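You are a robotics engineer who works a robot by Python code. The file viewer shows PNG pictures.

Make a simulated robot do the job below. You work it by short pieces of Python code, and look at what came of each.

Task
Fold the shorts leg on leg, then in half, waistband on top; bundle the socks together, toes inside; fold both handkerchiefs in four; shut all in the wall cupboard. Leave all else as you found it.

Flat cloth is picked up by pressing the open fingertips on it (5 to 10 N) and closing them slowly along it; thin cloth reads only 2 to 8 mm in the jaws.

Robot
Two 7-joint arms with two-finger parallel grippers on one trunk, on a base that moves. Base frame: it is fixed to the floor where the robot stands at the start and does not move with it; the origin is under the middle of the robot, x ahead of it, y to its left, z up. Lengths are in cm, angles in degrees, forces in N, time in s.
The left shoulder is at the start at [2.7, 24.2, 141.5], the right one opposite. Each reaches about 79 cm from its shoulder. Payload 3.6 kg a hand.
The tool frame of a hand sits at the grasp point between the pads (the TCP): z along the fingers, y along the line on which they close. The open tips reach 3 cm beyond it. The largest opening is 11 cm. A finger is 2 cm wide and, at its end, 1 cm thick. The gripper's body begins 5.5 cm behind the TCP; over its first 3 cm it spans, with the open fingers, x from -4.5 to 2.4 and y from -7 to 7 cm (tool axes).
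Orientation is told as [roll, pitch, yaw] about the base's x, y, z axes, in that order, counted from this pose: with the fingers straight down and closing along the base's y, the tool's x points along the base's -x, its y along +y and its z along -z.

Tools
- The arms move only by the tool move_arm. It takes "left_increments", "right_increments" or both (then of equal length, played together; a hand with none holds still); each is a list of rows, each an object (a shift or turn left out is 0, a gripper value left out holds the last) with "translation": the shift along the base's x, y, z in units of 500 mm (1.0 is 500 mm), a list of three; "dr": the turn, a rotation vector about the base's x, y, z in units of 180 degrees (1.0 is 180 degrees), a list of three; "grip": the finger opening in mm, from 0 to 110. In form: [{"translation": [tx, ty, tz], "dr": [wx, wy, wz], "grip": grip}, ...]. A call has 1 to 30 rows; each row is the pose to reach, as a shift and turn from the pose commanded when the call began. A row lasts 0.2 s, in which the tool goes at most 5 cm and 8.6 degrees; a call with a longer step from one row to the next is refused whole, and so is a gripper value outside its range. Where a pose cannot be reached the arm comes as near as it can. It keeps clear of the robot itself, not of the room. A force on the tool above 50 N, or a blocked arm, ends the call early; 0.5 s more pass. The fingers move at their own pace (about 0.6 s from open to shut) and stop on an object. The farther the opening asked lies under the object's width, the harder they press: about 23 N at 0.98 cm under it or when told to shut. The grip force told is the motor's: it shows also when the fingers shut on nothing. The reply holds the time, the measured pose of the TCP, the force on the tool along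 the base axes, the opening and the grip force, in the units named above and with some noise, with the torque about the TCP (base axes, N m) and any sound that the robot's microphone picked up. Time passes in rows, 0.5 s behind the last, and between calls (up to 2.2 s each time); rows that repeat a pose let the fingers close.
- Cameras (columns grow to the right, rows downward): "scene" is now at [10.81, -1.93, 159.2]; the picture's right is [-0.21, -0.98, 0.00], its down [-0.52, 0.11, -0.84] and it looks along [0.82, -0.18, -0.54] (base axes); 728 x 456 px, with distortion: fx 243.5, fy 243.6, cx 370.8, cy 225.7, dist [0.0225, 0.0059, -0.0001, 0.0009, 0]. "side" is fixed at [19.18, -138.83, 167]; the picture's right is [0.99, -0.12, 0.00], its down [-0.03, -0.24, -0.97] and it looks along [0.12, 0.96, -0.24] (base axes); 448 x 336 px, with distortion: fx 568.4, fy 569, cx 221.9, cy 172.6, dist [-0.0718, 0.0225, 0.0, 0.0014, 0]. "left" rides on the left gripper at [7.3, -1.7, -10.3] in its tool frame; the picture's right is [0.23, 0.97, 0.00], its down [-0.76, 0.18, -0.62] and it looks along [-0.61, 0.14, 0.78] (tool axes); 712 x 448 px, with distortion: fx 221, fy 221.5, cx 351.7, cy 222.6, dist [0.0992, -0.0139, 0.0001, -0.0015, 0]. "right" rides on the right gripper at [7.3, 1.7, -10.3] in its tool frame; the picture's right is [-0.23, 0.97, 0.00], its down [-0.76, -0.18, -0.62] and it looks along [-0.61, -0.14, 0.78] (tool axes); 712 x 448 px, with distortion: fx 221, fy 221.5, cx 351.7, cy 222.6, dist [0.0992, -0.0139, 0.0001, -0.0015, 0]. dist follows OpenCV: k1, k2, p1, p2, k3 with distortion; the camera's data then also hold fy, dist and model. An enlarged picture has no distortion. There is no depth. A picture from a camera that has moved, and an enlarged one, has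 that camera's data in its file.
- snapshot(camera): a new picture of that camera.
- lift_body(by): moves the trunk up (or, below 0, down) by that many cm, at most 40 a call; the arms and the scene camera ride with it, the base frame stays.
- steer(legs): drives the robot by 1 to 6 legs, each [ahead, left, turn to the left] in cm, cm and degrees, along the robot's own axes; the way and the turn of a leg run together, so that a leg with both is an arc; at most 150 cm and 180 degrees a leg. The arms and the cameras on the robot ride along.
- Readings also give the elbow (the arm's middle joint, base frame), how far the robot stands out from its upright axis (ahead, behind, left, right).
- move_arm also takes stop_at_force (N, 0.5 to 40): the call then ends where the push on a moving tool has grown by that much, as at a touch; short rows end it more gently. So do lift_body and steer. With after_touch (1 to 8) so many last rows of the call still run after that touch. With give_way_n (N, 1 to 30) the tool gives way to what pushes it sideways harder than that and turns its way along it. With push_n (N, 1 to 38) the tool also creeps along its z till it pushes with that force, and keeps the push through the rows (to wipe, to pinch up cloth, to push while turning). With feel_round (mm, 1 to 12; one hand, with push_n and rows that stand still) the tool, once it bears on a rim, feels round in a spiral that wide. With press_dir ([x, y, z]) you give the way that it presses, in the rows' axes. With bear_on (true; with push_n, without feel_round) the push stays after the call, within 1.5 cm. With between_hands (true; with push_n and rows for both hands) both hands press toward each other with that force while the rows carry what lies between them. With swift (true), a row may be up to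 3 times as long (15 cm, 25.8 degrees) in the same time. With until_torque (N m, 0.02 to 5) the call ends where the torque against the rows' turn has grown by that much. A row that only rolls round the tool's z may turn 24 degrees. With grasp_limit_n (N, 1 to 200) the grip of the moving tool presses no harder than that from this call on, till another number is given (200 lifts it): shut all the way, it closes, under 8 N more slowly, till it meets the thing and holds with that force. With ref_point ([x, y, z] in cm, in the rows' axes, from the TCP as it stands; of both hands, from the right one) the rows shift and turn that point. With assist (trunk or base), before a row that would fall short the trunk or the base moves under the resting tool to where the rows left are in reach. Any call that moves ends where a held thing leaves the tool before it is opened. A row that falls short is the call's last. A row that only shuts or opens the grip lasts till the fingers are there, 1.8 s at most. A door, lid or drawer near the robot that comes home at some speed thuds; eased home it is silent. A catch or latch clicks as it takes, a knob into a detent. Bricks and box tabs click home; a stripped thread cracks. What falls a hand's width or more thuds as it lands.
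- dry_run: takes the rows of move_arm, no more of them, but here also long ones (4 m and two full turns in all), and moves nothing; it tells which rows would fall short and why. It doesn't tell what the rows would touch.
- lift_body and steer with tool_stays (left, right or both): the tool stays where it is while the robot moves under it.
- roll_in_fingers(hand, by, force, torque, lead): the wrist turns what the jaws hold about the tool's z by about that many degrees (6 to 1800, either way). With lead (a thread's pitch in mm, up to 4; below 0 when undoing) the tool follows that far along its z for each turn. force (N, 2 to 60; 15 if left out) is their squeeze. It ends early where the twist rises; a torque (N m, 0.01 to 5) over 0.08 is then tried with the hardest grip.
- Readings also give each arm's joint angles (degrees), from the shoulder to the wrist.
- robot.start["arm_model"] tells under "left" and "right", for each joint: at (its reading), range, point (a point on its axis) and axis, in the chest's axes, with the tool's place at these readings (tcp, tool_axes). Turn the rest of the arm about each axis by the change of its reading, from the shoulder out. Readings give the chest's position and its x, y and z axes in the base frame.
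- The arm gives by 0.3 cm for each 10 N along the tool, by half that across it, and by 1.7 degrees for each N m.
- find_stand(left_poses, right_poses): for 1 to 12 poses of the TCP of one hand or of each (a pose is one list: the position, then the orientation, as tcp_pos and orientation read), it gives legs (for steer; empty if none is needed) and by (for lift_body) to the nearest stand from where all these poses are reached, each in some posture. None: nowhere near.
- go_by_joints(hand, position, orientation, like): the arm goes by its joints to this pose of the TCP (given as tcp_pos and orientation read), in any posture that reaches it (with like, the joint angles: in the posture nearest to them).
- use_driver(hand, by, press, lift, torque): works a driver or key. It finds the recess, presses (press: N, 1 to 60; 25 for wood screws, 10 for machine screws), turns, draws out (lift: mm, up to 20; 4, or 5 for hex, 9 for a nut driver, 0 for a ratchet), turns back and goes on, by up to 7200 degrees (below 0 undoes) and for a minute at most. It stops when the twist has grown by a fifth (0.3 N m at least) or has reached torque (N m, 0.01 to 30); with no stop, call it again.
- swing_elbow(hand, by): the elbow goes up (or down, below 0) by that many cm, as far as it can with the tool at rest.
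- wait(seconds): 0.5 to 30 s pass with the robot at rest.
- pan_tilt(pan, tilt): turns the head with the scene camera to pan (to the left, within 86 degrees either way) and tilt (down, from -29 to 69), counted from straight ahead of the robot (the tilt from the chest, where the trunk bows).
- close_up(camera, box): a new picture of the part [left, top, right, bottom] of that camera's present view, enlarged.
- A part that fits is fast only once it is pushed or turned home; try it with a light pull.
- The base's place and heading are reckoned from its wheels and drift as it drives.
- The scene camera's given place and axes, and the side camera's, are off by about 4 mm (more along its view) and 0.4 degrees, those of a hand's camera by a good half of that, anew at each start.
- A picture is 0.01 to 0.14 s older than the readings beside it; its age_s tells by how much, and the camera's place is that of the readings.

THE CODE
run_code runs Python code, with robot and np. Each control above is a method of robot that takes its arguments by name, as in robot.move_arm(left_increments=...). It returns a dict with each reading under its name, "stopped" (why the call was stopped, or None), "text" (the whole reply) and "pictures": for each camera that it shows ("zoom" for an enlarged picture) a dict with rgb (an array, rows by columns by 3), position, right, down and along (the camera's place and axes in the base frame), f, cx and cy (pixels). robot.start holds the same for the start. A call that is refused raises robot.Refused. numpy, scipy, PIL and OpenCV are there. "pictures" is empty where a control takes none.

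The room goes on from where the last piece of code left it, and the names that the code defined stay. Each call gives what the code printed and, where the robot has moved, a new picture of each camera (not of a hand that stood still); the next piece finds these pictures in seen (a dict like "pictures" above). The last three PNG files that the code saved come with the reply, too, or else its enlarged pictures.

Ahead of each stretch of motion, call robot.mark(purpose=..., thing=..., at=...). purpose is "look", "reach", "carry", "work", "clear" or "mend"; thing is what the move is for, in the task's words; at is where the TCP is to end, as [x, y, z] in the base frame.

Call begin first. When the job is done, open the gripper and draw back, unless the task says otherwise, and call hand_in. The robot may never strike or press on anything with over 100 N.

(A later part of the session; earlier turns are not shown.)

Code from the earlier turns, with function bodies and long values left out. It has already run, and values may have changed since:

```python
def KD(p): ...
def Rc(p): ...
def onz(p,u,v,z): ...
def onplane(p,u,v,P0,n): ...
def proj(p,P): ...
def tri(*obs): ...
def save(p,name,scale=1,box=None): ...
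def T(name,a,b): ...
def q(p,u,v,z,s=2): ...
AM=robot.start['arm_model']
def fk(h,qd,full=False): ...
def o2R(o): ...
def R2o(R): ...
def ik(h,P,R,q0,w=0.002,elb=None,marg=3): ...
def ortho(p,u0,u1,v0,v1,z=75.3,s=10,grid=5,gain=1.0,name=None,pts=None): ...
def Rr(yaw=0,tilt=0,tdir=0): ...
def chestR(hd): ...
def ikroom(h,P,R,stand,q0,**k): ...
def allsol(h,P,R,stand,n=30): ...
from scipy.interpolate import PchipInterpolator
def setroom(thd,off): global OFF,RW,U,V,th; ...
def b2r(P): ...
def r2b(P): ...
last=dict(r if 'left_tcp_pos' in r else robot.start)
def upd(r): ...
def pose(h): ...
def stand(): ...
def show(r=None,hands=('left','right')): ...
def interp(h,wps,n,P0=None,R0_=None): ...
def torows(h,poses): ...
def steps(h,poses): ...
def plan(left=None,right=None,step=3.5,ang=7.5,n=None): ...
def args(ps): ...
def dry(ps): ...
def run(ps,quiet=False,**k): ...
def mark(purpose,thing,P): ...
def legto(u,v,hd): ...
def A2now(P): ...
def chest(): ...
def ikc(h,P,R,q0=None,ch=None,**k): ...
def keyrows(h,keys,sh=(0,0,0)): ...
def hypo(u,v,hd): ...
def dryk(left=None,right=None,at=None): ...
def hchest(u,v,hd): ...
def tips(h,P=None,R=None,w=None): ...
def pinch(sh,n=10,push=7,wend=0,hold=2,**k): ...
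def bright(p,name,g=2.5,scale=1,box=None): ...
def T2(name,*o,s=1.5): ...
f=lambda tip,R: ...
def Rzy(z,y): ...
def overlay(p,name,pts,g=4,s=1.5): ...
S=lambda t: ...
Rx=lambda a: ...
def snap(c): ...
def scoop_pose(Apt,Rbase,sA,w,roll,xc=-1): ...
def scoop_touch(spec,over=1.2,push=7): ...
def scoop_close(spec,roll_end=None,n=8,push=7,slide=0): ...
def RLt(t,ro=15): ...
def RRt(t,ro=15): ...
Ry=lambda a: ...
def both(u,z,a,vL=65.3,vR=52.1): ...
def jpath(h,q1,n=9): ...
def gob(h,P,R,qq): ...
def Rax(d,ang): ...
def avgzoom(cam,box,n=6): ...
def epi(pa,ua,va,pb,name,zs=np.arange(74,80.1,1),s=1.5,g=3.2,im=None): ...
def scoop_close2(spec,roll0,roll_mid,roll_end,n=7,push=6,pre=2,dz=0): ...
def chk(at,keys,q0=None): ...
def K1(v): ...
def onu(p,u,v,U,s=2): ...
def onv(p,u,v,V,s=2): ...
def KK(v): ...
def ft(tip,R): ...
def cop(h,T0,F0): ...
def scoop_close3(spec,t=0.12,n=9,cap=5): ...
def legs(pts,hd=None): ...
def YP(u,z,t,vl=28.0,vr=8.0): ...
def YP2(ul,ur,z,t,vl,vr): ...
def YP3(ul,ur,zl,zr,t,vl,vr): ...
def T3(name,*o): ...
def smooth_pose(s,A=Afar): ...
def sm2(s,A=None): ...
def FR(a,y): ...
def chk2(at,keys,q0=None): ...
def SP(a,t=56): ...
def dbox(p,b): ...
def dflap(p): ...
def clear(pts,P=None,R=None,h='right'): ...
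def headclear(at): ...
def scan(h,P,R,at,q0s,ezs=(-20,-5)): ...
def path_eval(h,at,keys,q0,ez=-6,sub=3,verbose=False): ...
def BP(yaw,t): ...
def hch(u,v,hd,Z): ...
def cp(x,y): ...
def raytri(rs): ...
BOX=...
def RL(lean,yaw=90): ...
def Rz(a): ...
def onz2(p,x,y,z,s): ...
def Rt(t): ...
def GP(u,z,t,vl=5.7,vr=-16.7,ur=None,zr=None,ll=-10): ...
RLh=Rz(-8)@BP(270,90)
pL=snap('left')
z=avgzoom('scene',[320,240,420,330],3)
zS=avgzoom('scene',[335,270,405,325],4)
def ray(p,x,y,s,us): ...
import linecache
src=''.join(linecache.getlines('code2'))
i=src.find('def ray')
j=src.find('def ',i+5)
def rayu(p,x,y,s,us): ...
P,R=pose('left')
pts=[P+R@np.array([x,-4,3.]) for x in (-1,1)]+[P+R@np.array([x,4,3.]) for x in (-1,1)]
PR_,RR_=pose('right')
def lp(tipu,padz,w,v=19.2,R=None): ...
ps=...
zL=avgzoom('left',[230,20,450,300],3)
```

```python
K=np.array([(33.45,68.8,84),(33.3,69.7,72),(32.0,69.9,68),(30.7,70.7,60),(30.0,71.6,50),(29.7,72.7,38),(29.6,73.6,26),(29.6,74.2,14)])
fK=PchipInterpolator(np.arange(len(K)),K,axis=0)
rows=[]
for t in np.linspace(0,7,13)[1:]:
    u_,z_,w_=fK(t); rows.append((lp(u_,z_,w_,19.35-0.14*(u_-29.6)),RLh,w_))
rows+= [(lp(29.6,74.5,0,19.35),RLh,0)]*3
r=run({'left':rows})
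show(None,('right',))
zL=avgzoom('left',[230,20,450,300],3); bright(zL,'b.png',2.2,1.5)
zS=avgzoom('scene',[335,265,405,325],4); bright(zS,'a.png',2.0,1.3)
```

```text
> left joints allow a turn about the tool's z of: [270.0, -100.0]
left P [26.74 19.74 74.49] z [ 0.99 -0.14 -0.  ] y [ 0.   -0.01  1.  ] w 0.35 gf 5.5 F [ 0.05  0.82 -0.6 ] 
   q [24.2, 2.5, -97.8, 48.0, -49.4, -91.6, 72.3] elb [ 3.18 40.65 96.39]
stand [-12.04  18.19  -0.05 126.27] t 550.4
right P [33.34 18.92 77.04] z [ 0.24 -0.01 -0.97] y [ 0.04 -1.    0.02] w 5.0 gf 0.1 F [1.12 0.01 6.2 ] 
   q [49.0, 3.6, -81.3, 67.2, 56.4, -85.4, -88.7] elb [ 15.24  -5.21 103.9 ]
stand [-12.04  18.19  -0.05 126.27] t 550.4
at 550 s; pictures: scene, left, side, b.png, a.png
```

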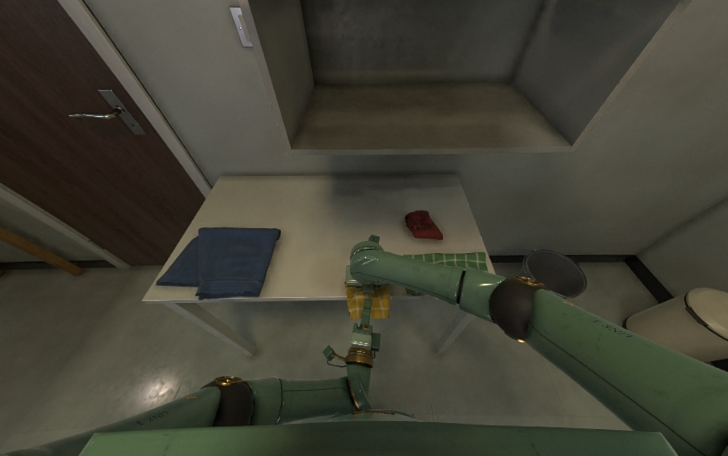

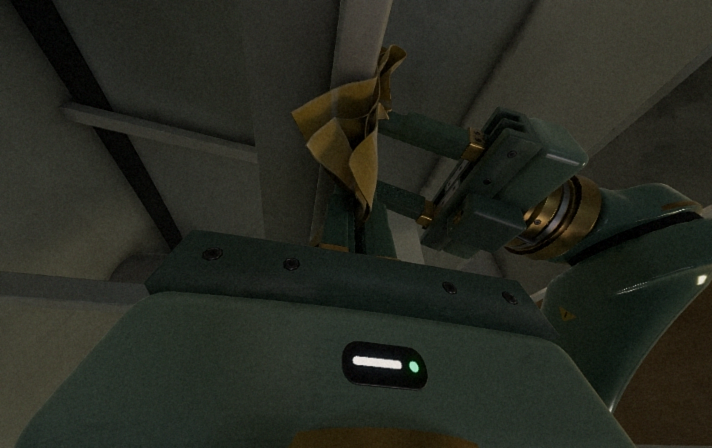

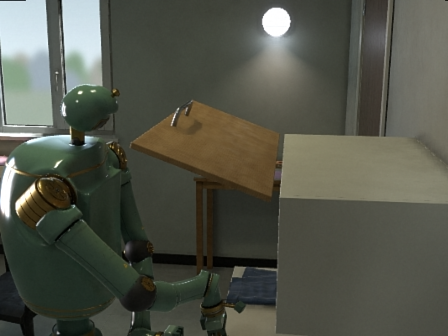

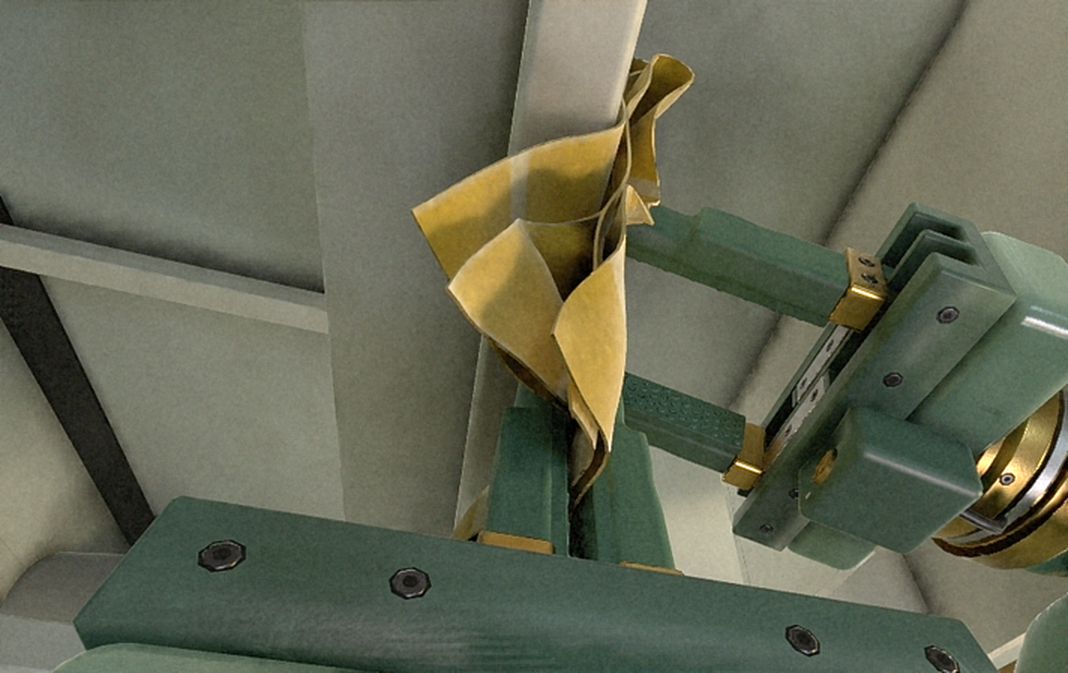

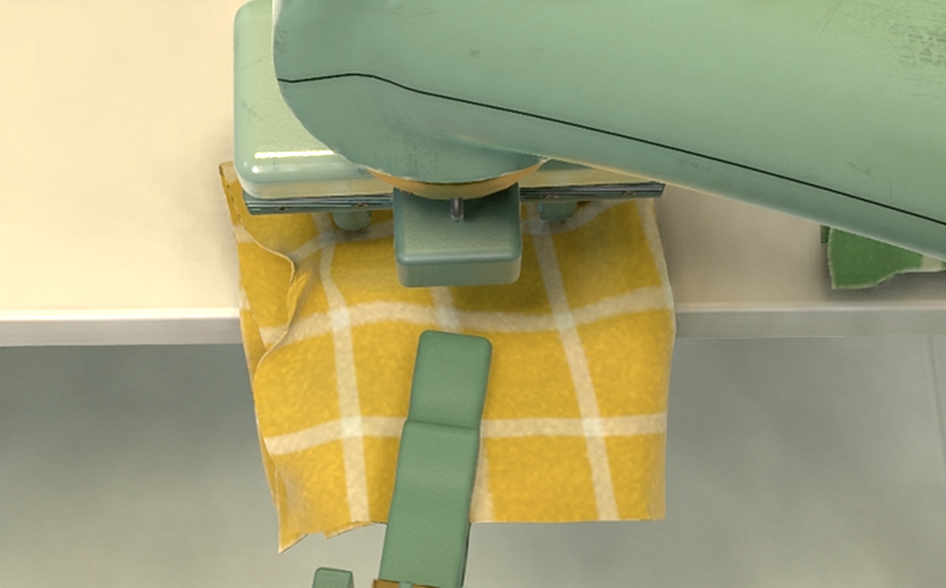

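```python
def RLp(t,yaw=-8): return Rz(yaw)@BP(270,t)
qL=last['left_joint angles']; qR=last['right_joint angles']
keysL=[ft([30,19.5,79],RLp(84)),ft([31,20,87],RLp(72)),ft([35,25,103],RLp(70)),ft([38,28,121],RLp(72))]
print(path_eval('left',(-12,18.2,0,126.2),keysL,qL,verbose=True))
dryk(left=keysL)
RG=Rr(90,12,90)
keysR=[ft([35.5,18,81],Rz(2)@BP(180,14)),ft([33,4,87],Rz(-40)@BP(180,10)),ft([28,-4,88],RG)]
print(path_eval('right',(-12,18.2,0,126.2),keysR,qR,verbose=True))
dryk(right=keysR)
print(AM['left']['range']); print(AM['right']['range'])
```

```text
[27. 20. 79.] [  43.    9. -120.   76.  -13. -108.   71.] e 0.0 elb [ 11.  44. 100.] wr [ 8. 23. 81.] d 51 (8.9, 'table26')
   [28. 20. 88.] [  58.   16. -119.  105.    9. -114.   61.] e 0.0 elb [ 17.  48. 106.] wr [10. 23. 94.] d 41 (13.0, 'table26')
   [ 32.  25. 104.] [  72.   32. -103.  132.   27. -114.   44.] e 0.0 elb [ 19.  56. 115.] wr [ 15.  28. 111.] d 30 (19.7, 'floor25')
   [ 35.  28. 122.] [  75.   36.  -66.  139.   56. -120.   22.] e 0.0 elb [ 19.  58. 118.] wr [ 17.  31. 128.] d 26 (10.3, 'flap25')
(0.0, 5, (8.9, 'table26'), array([  75.  ,   36.07,  -65.53,  139.16,   55.88, -120.17,   22.13]))
None left hand would fall short: row 3, 4 (row 3: the arm would meet the other arm; short by 17.5 cm and 2.0 degrees; another posture of the arm reaches the last pose; with assist the robot looks for a place from which the rows are in reach)
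   [35. 18. 84.] [ 67.   8. -96.  79.  74. -85. -78.] e 0.0 elb [ 21.  -8. 111.] wr [ 30.  18. 102.] d 50 (14.0, 'floor18')
   [33.  4. 90.] [  73.   30.  -94.  101.   90. -100.  -34.] e 0.0 elb [ 19. -20. 115.] wr [ 30.   6. 109.] d 43 (13.0, 'floor18')
   [28. -5. 91.] [ 75.  56. -96. 112.  98. -74. -12.] e 0.0 elb [ 12. -31. 119.] wr [ 28.  -9. 110.] d 39 (15.1, 'floor18')
(0.0, 31, (13.0, 'floor18'), array([ 74.68,  55.89, -96.22, 111.7 ,  97.63, -74.21, -12.4 ]))
None every row is in reach
[[-66.0, 170.0], [-23.0, 147.0], [-147.0, 147.0], [2.0, 144.0], [-164.0, 164.0], [-164.0, 164.0], [-172.0, 172.0]]
[[-66.0, 170.0], [-23.0, 147.0], [-147.0, 147.0], [2.0, 144.0], [-164.0, 164.0], [-164.0, 164.0], [-172.0, 172.0]]
at 550 s; pictures: scene, side
```

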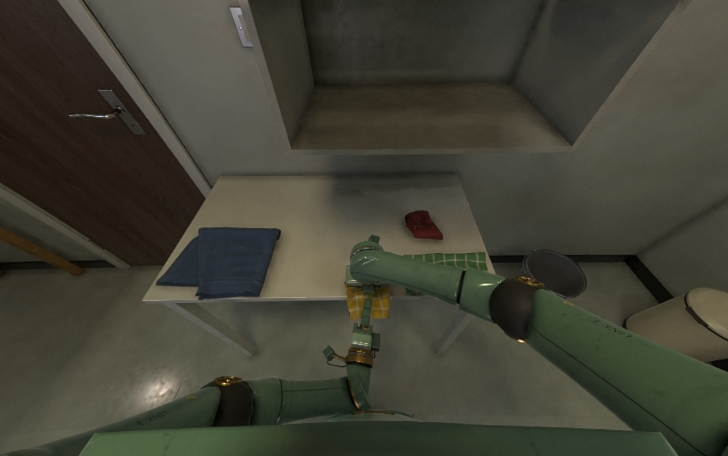

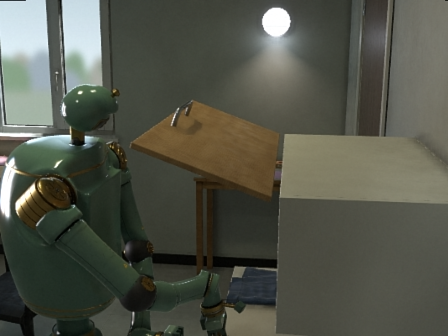

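```python
PL_,RL_=pose('left')
kR=[ft([35.5,18.5,80],Rz(2)@BP(180,14)),ft([33,7,84],Rz(-35)@BP(180,10)),ft([28,0,85],RG)]
mark('carry','yellow handkerchief',ft([31,21,88],RLp(72))[0])
ps=plan(right=[(0.2,*kR[0],50),(0.55,*kR[1],55),(1,*kR[2],60)],
        left=[(0.42,PL_,RL_),(0.7,*ft([30,19.8,79.5],RLp(82))),(1,*ft([31,21,88],RLp(72)))],step=3.2,ang=8)
d=dry(ps)
if 'every row' in d['text']:
    r=run(ps)
    zS=avgzoom('scene',[320,250,420,330],3); bright(zS,'a.png',2.0,1.2)
    pR=snap('right'); bright(pR,'c.png',2.2,1.5)
    pL=snap('left'); bright(pL,'b.png',2.2,1.5)
```

```text
DRY 19 every row is in reach
  > left joints allow a turn about the tool's z of: [270.0, -200.0]
  > right joints allow a turn about the tool's z of: [180.0, -160.0]
left P [28.24 21.4  88.93] z [ 0.94 -0.14 -0.31] y [ 0.3  -0.04  0.95] w 0.35 gf 5.3 F [ 0.67  0.23 -1.2 ] 
   q [33.6, 24.1, -89.9, 107.9, -16.4, -92.8, 29.7] elb [  7.48  52.26 100.09]
right P [27.95 -0.67 87.72] z [-0.    0.21 -0.98] y [-1.    0.01  0.  ] w 5.92 gf 0.1 F [-0.02  0.1  -0.1 ] 
   q [38.7, 43.0, -54.8, 107.9, 90.1, -100.5, -7.8] elb [  8.03 -25.62 106.69]
stand [-12.03  18.18  -0.05 126.25] t 554.7
at 555 s; pictures: scene, right, left, side, a.png, c.png, b.png
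```

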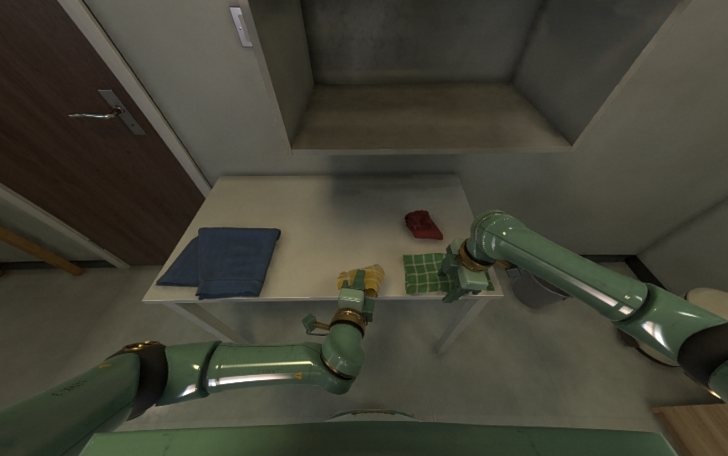

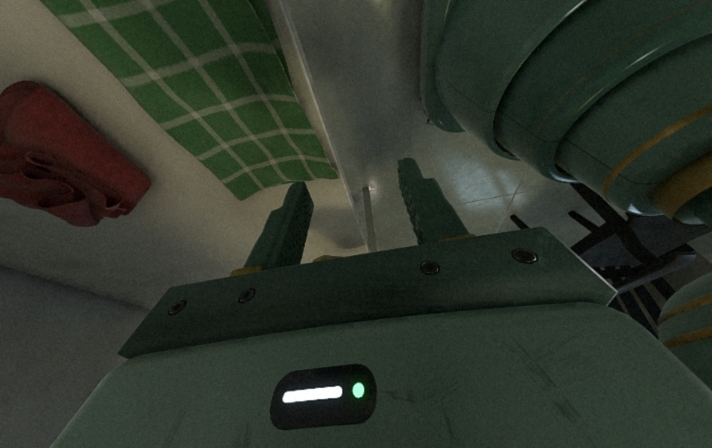

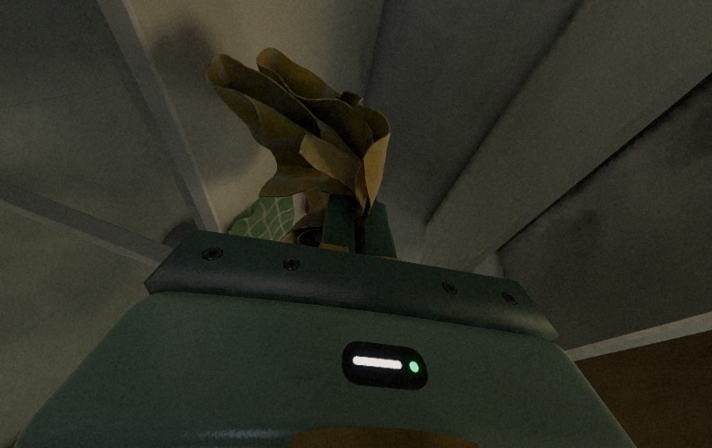

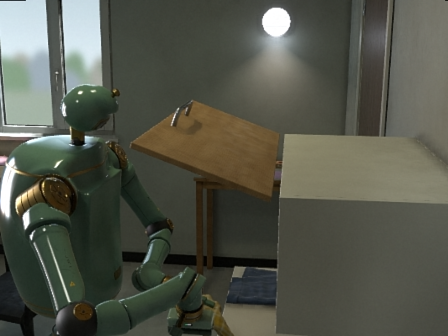

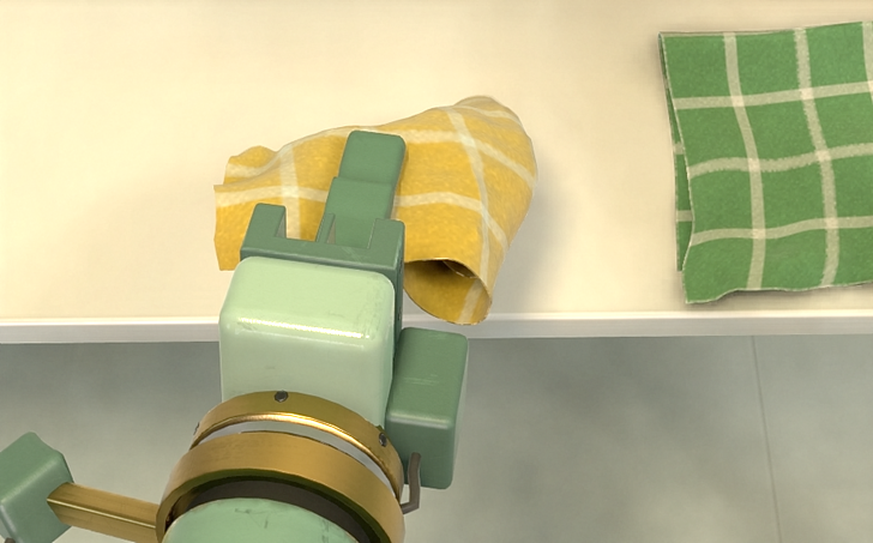

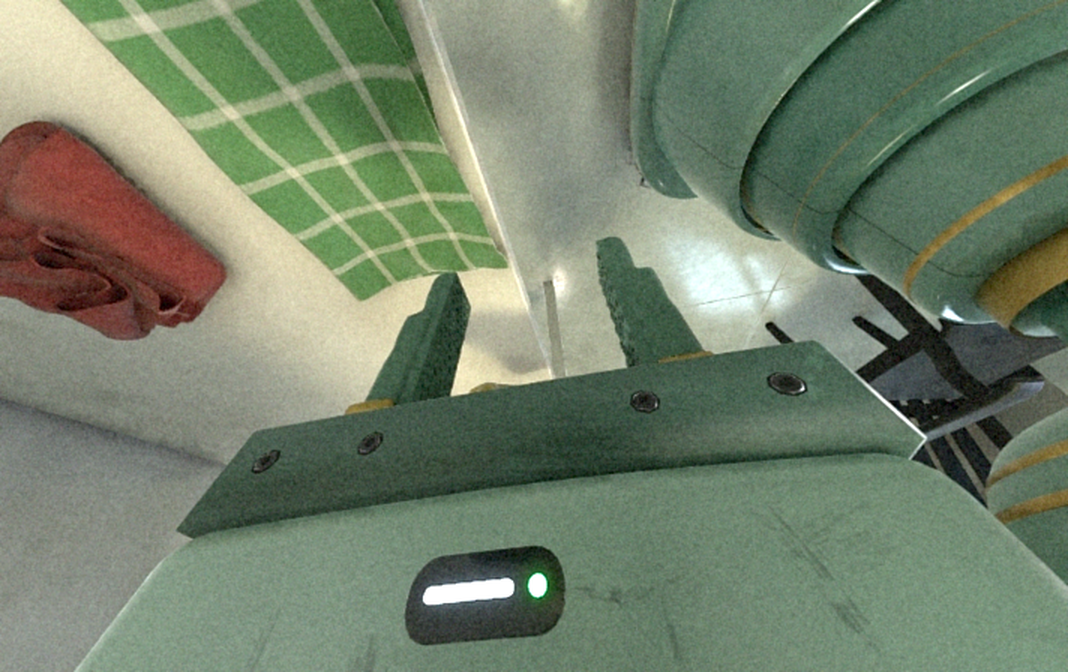

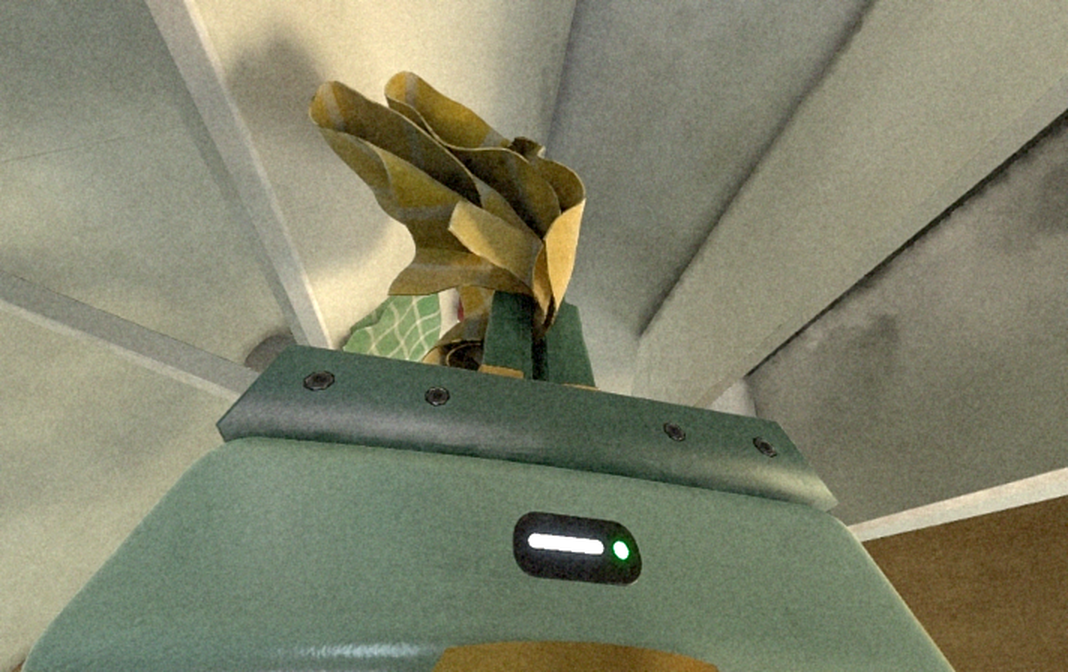

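```python
zD=avgzoom('side',[150,280,260,336],3); bright(zD,'a.png',1.6,1.3)
T3('loop up',(pL,402,74,1.5),(zS,255,148,1.2))
T3('loop low',(pL,325,85,1.5),(zS,232,160,1.2))
T3('loop low',(pL,325,85,1.5),(zS,216,188,1.2))
qL=last['left_joint angles']
keysL=[ft([31,21,88],RLp(72)),ft([35,25,103],RLp(72)),ft([39,28,122],RLp(74))]
e=path_eval('left',(-12,18.2,0,126.2),keysL,qL,verbose=True); dryk(left=keysL)
at=(-4,-20.5,0)
keysI=[ft([47,-10.7,122],RLp(74)),ft([60,-14.5,122],RLp(76)),ft([75,-17.5,121.5],RLp(76)),ft([75.5,-17.5,118],RLp(68)),ft([73.5,-17.3,113],RLp(55))]
print(path_eval('left',(*at,126.2),keysI,e[3],verbose=True)); print(headclear((*at,126.2)))
```

```text
loop up [35.57 25.75 79.55] [0.06, 0.06]
loop low [34.61 25.86 77.8 ] [1.6, 1.6]
loop low [32.72 26.35 79.28] [1.37, 1.37]
   [28. 21. 89.] [  55.   20. -115.  108.    5. -111.   56.] e 0.0 elb [ 16.  50. 106.] wr [10. 24. 95.] d 40 (13.7, 'table26')
   [ 32.  25. 104.] [  72.   32. -105.  131.   24. -114.   45.] e 0.0 elb [ 19.  56. 114.] wr [ 14.  28. 110.] d 30 (20.0, 'floor25')
   [ 36.  28. 123.] [  75.   36.  -65.  138.   53. -117.   19.] e 0.0 elb [ 19.  58. 118.] wr [ 18.  31. 128.] d 27 (9.3, 'flap25')
None every row is in reach
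   [ 44. -10. 123.] [  74.   36.  -64.  138.   53. -117.   19.] e 0.0 elb [ 27.  19. 118.] wr [ 26.  -8. 128.] d 27 (6.7, 'flap25')
   [ 57. -14. 123.] [ 79.  26. -68. 107.  37. -89.   3.] e 0.0 elb [ 30.  15. 119.] wr [ 39. -12. 127.] d 40 (3.2, 'top27')
   [ 72. -17. 122.] [ 87.   7. -70.  57.  28. -53. -17.] e 0.0 elb [ 32.   4. 122.] wr [ 54. -15. 127.] d 56 (1.5, 'top18')
   [ 73. -17. 119.] [ 87.   4. -71.  50.  39. -54. -24.] e 0.0 elb [ 32.   3. 123.] wr [ 55. -15. 126.] d 57 (2.1, 'top18')
   [ 71. -17. 115.] [ 87.   3. -71.  47.  54. -62. -30.] e 0.0 elb [ 32.   2. 123.] wr [ 56. -15. 126.] d 57 (1.5, 'floor24')
(0.0, 6, (1.3, 'top18'), array([ 87.04,   3.13, -70.89,  47.29,  53.77, -62.37, -30.17]))
11.5
at 555 s; pictures: scene, side, a.png
```

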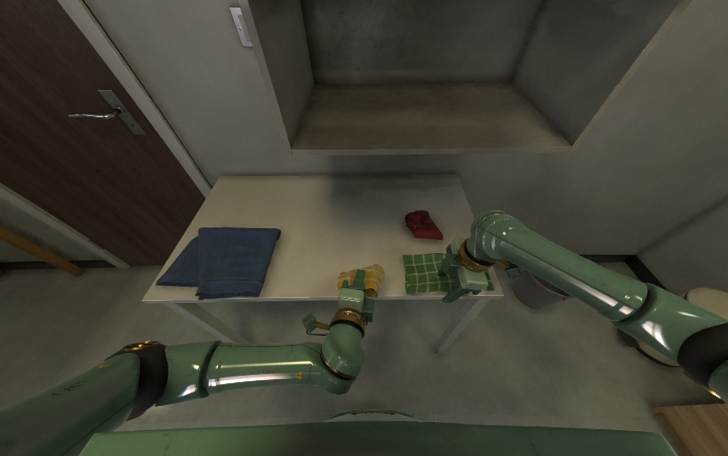

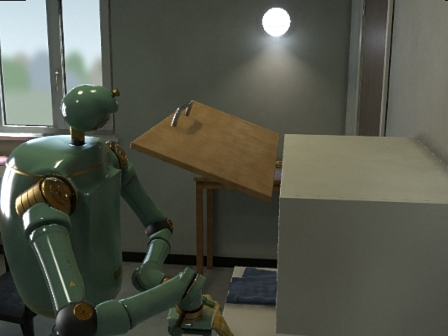

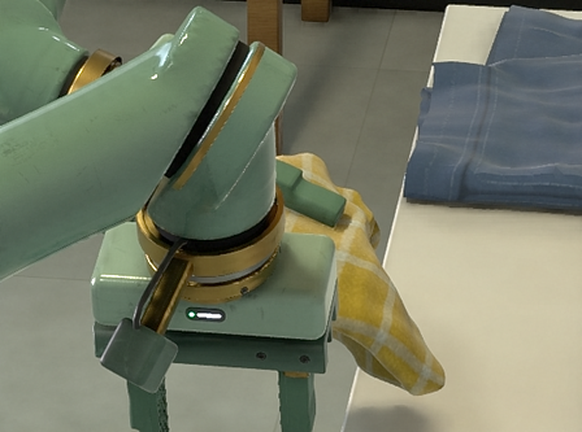

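```python
mark('carry','yellow handkerchief',ft([73.5,-17.3,113],RLp(55))[0])
ps=plan(left=[(0.45,*ft([35,25,103],RLp(75))),(1,*ft([39,28,123],RLp(80)))],step=3.4)
d=dry(ps)
if 'every row' in d['text']:
    r=run(ps)
    if not r['stopped']:
        r=upd(robot.steer(legs=[legto(-4,-20.5,0)])); show(r)
        pS=snap('scene'); bright(pS,'a.png',1.8,1.6)
        pL=snap('left'); bright(pL,'b.png',2.4,1.5)
```

```text
DRY 13 every row is in reach
  > left joints allow a turn about the tool's z of: [250.0, -130.0]
left P [ 36.08  28.41 123.51] z [ 0.98 -0.13 -0.17] y [ 0.17 -0.02  0.99] w 0.35 gf 4.6 F [ 0.18  0.65 -0.7 ] 
   q [59.4, 28.8, -52.6, 138.6, 38.3, -116.2, 4.8] elb [ 17.51  55.19 111.  ]
stand [-12.04  18.18  -0.05 126.25] t 558.5
left P [ 43.9  -10.25 123.51] z [ 0.98 -0.13 -0.17] y [ 0.17 -0.02  0.99] w 0.35 gf 5.3 F [ 0.28  0.66 -0.9 ] 
   q [59.4, 28.7, -52.6, 138.6, 38.2, -116.4, 4.9] elb [ 25.06  16.21 111.01]
right P [ 36.01 -39.37  87.75] z [-0.    0.21 -0.98] y [-1.   -0.01  0.  ] w 5.92 gf 0.0 F [-0.88  0.34 -0.2 ] 
   q [38.7, 43.0, -54.8, 107.9, 90.1, -100.5, -7.9] elb [ 16.31 -64.65 106.68]
stand [ -4.42 -20.79   0.75 126.27] t 561.2
at 562 s; pictures: scene, right, left, side, a.png, b.png
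```

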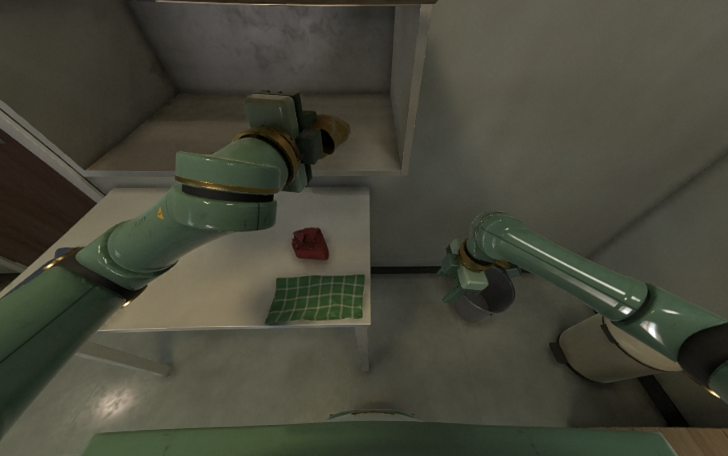

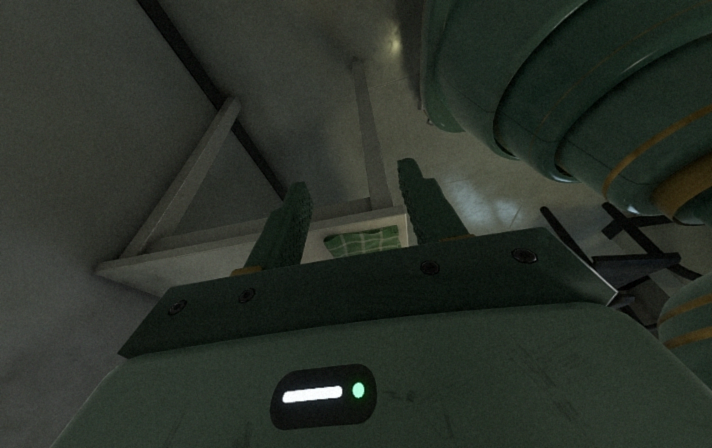

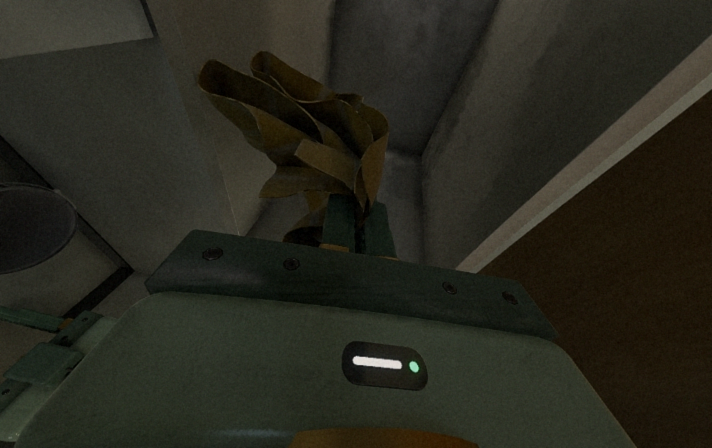

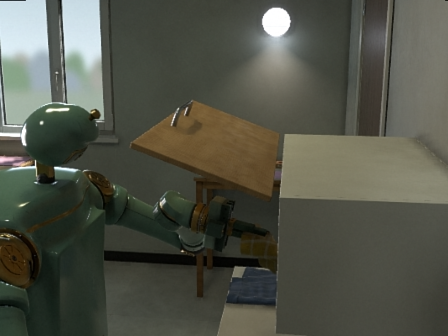

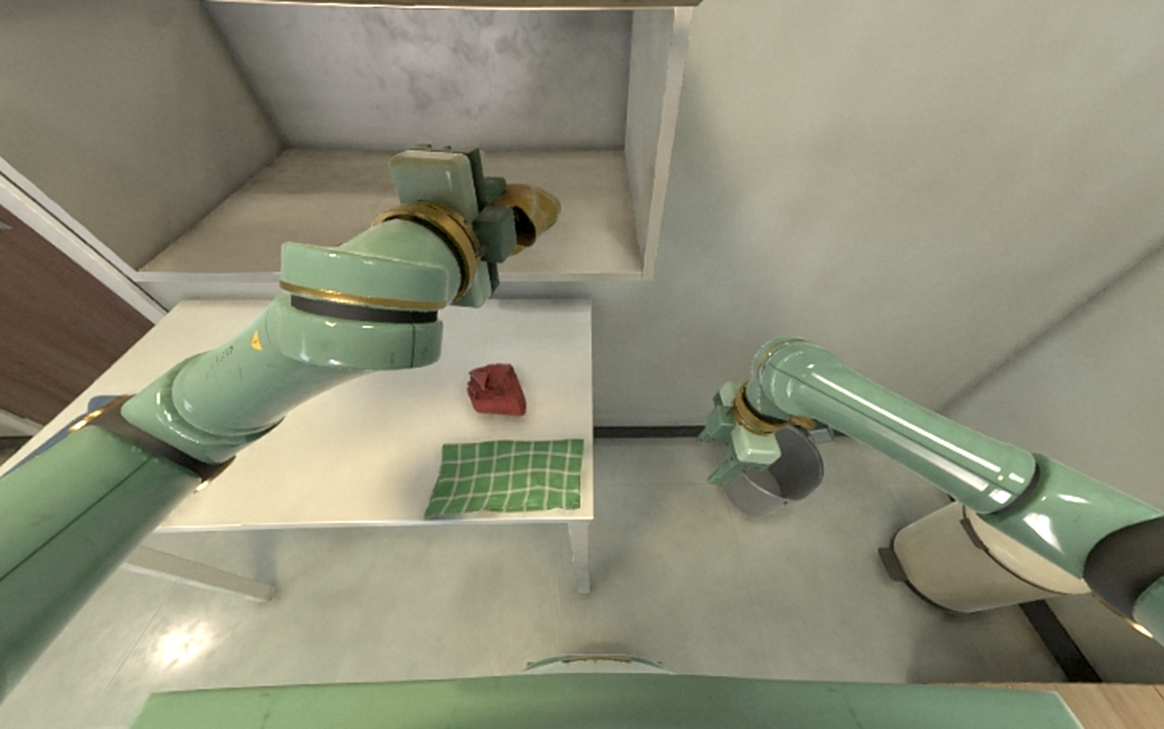

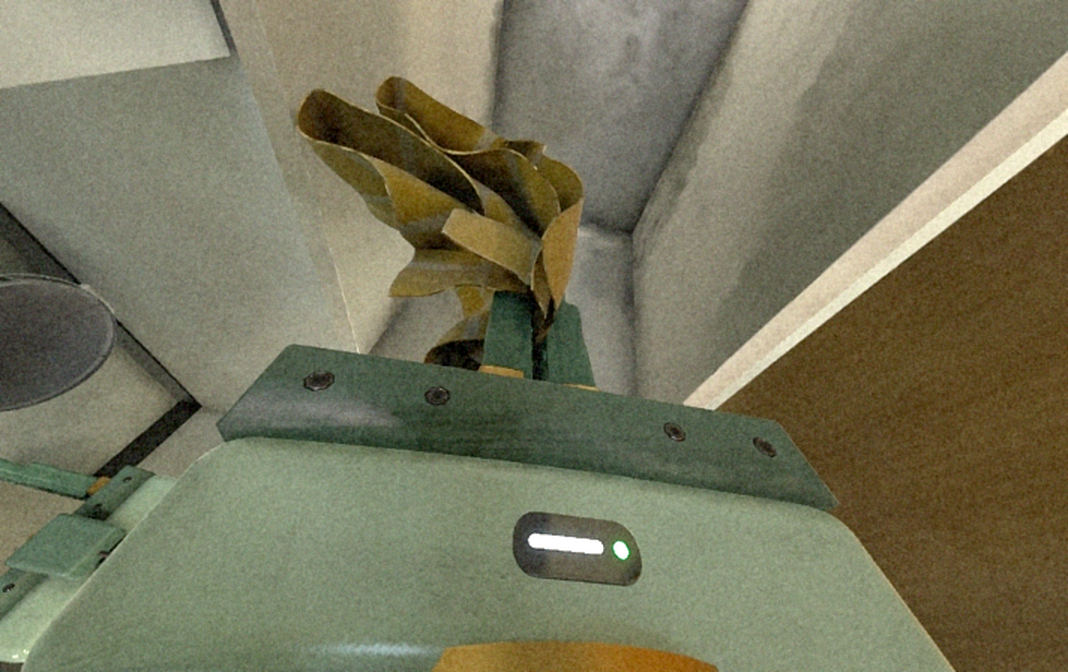

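```python
for xy in [(642,273),(624,150),(287,149),(138,271)]: print(xy,q(pS,*xy,110.6,1.6),q(pS,*xy,111,1.6))
for xy in [(592,517),(592,299)]: print('table',q(pS,*xy,74.1,1.6))
# lip and back edge in the left camera
for xy in [(330,250),(352,340),(255,70)]: print('lipL',q(pL,*xy,110.6,1.5))
for xy in [(500,30),(497,120)]: print('backL',q(pL,*xy,110.6,1.5))
zD=avgzoom('side',[200,190,300,290],3); bright(zD,'a.png',2.4,1.3)
print(BOX)
```

```text
(642, 273) [ 49.2  -26.86 110.6 ] [ 48.67 -26.78 111.  ]
(624, 150) [ 85.81 -26.19 110.6 ] [ 84.81 -26.12 111.  ]
(287, 149) [ 84.47  35.02 110.6 ] [ 83.48  34.29 111.  ]
(138, 271) [ 48.63  34.71 110.6 ] [ 48.11  33.99 111.  ]
table [ 31.06 -20.57  74.1 ]
table [ 86.29 -20.16  74.1 ]
lipL [ 50.85 -15.75 110.6 ]
lipL [ 50.72 -23.97 110.6 ]
lipL [ 49.6   -6.93 110.6 ]
backL [ 88.6   -7.52 110.6 ]
backL [ 92.05 -17.23 110.6 ]
{'floor': ([49.4, -29, 108.8], [88, 36.7, 111.0]), 'top': ([49.4, -29, 134.6], [88, 36.7, 137]), 'rw': ([49.4, -29, 109], [88, -27.3, 137]), 'lw': ([49.4, 34.8, 109], [88, 36.7, 137]), 'table': ([30.3, -21, 70], [88, 83, 74])}
at 562 s; pictures: a.png
```

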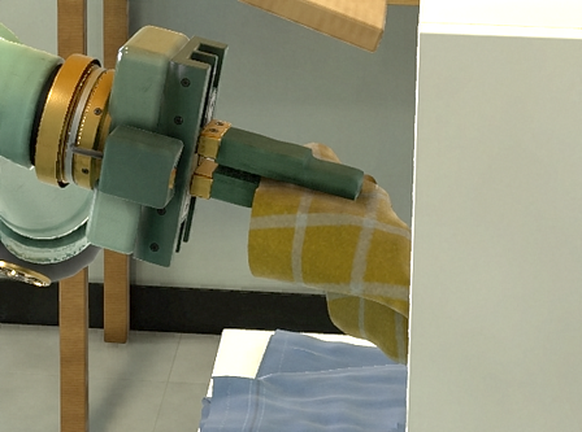

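```python
ps=plan(left=[(0.5,*ft([61,-14.5,123],RLp(81))),(1,*ft([75.5,-17.3,122],RLp(79)))],step=3.3)
d=dry(ps)
if 'every row' in d['text']:
    r=run(ps)
    pS=snap('scene'); bright(pS,'a.png',2.0,3,box=(230,40,450,200))
    pL2=snap('left'); bright(pL2,'b.png',3.0,1.5)
```

```text
DRY 11 every row is in reach
  > left joints allow a turn about the tool's z of: [210.0, -240.0]
left P [ 72.57 -17.01 122.63] z [ 0.97 -0.14 -0.19] y [ 0.19 -0.03  0.98] w 0.35 gf 5.2 F [ 0.2   0.55 -0.8 ] 
   q [83.5, 5.2, -64.5, 55.0, 21.1, -50.1, -19.1] elb [ 31.89   3.48 121.19]
stand [ -4.42 -20.79   0.75 126.32] t 564.6
at 565 s; pictures: scene, left, side, a.png, b.png
```

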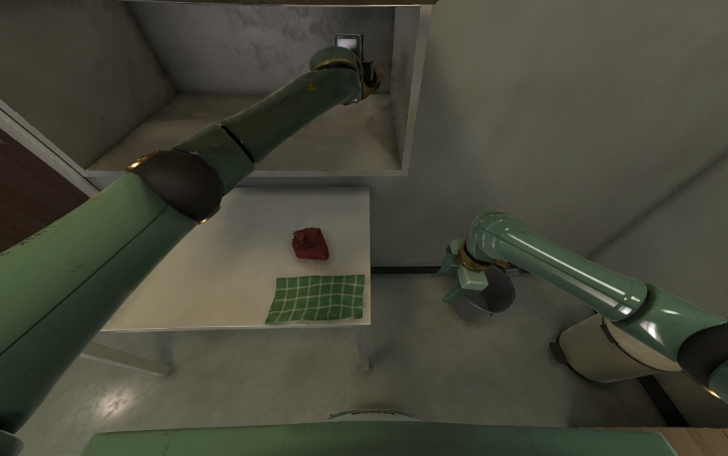

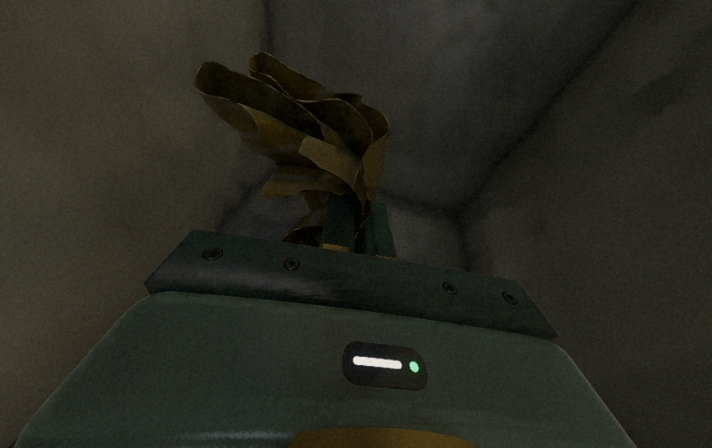

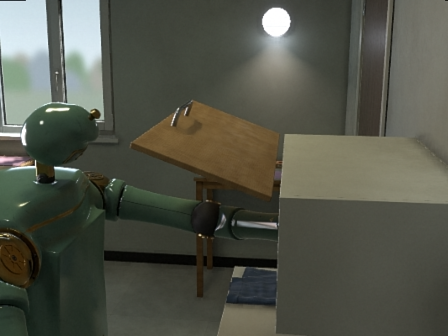

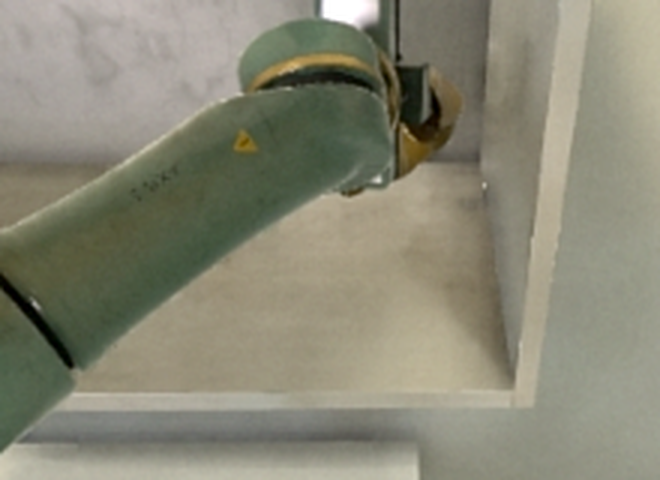

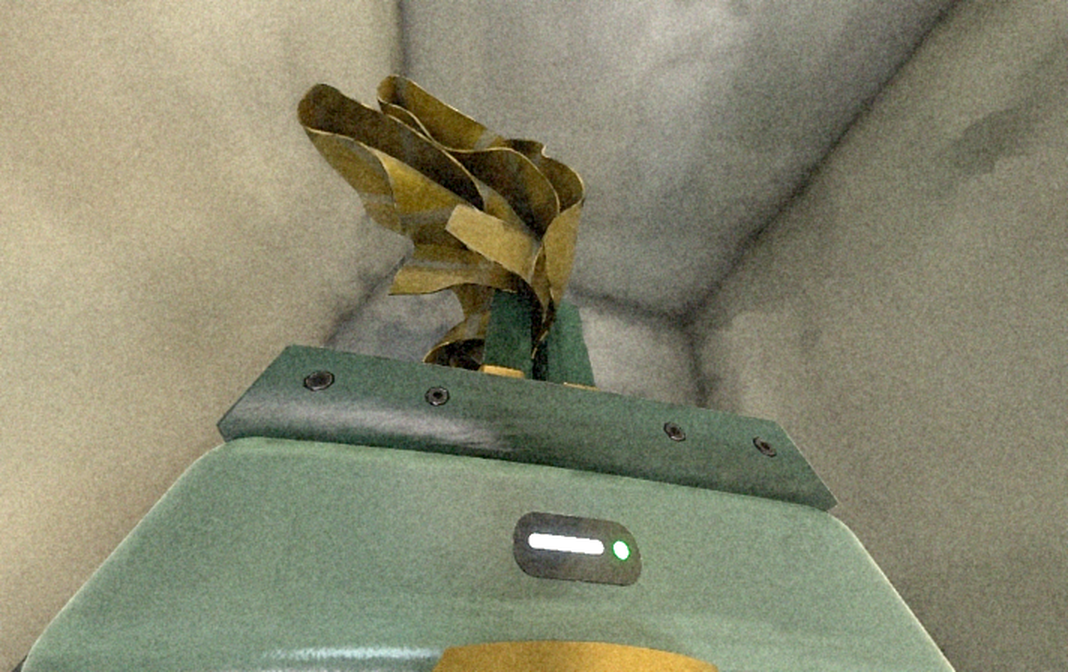

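```python
def lineuz(obs):
    A=[];b=[]
    for p,x,y,s in obs:
        o,d=ray(p,(x+.5)/s-.5,(y+.5)/s-.5); c=b2r(o); d=b2r(o+d)-c
        n=np.array([d[2],-d[0]]); n/=np.linalg.norm(n); A.append(n); b.append(n@c[[0,2]])
    X=np.linalg.lstsq(np.array(A),np.array(b),rcond=None)[0]; return X, np.array(A)@X-np.array(b)
print(lineuz([(pL,501,30,1.5),(pL,495,120,1.5),(pL2,401,5,1.5),(pL2,404,70,1.5)]))
print(lineuz([(pL,745,5,1.5),(pL,640,220,1.5),(pL2,950,5,1.5),(pL2,780,215,1.5)]))
rayu(pL2,402,30,1.5,[85,85.7,86.5]); rayu(pL2,860,120,1.5,[85,85.7,86.5])
rayu(pL2,318,88,1.5,[77,78,79,80]); rayu(pL2,395,78,1.5,[79,80,81])
print(q(pL2,335,330,111.2,1.5),q(pL2,395,268,111.2,1.5))
keysI=[ft([78.3,-17.6,121.3],RLp(78)),ft([77.5,-17.5,119],RLp(72)),ft([75.3,-17.2,116],RLp(63)),ft([73,-16.9,113.6],RLp(54))]
print(path_eval('left',stand(),keysI,last['left_joint angles'],ez=None,verbose=True)); dryk(left=keysI)
```

```text
(array([ 86.73, 111.36]), array([-0.18,  0.18,  0.06, -0.05]))
(array([ 87.71, 135.88]), array([-0.05,  0.05, -0.09,  0.09]))
(402, 30) [ 85.  -12.1 112.2] [ 85.7 -12.2 111.9] [ 86.5 -12.4 111.5]
(860, 120) [ 85.  -10.5 134.5] [ 85.7 -10.6 134.9] [ 86.5 -10.7 135.3]
(318, 88) [ 77.  -13.1 112.8] [ 78.  -13.5 112.1] [ 79.  -13.8 111.3] [ 80.  -14.2 110.6]
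(395, 78) [ 79.  -12.5 114.8] [ 80.  -12.8 114.2] [ 81.  -13.1 113.7]
[ 75.85 -25.75 111.2 ] [ 83.24 -25.87 111.2 ]
   [ 75. -17. 122.] [ 88.  -4. -67.  33.  23. -36. -27.] e 0.0 elb [ 31.  -1. 124.] wr [ 57. -15. 126.] d 59 (2.4, 'top18')
   [ 75. -17. 120.] [ 88.  -3. -66.  35.  31. -42. -32.] e 0.0 elb [ 31.  -1. 123.] wr [ 57. -15. 126.] d 59 (2.5, 'top18')
   [ 73. -17. 117.] [ 86.  -0. -64.  42.  41. -54. -34.] e 0.0 elb [ 31.   1. 122.] wr [ 56. -14. 126.] d 58 (2.3, 'top18')
   [ 71. -17. 115.] [ 85.   1. -61.  45.  50. -65. -36.] e 0.0 elb [ 31.   1. 122.] wr [ 55. -14. 127.] d 58 (1.8, 'top18')
(0.0, 19, (1.8, 'top18'), array([ 84.65,   0.76, -61.41,  45.47,  50.36, -65.47, -35.53]))
None every row is in reach
at 566 s; pictures: scene, side
```

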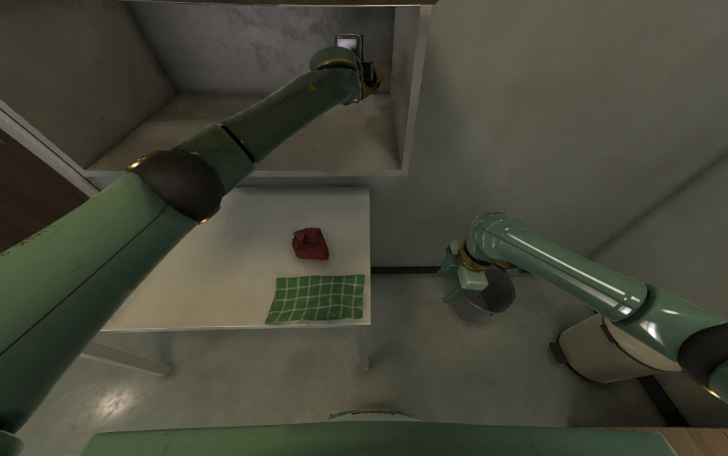

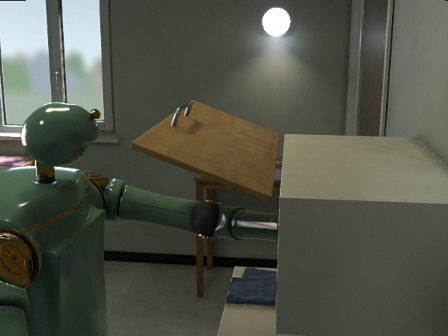

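```python
ps=plan(left=[(0.25,*ft([78.5,-17.2,122.2],RLp(79))),(0.5,*ft([77.8,-17.0,119.7],RLp(73))),(0.75,*ft([75.6,-16.7,116.9],RLp(64))),(1,*ft([73.5,-16.4,114.6],RLp(56)))],n=14)
r=run(ps)
zS=avgzoom('scene',[300,40,420,130],4); bright(zS,'a.png',2.6,1.2)
zL=avgzoom('left',[150,0,480,280],4); bright(zL,'b.png',3.2,1.6)
```

```text
> left joints allow a turn about the tool's z of: [150.0, -240.0]
left P [ 71.1  -16.11 116.23] z [ 0.82 -0.12 -0.56] y [ 0.56 -0.08  0.83] w 0.35 gf 4.9 F [ 0.22  0.45 -0.6 ] 
   q [85.2, 3.2, -63.6, 48.7, 50.4, -65.0, -33.1] elb [ 32.1    2.41 122.1 ]
stand [ -4.42 -20.79   0.75 126.29] t 569.0
at 570 s; pictures: scene, left, side, a.png, b.png
```

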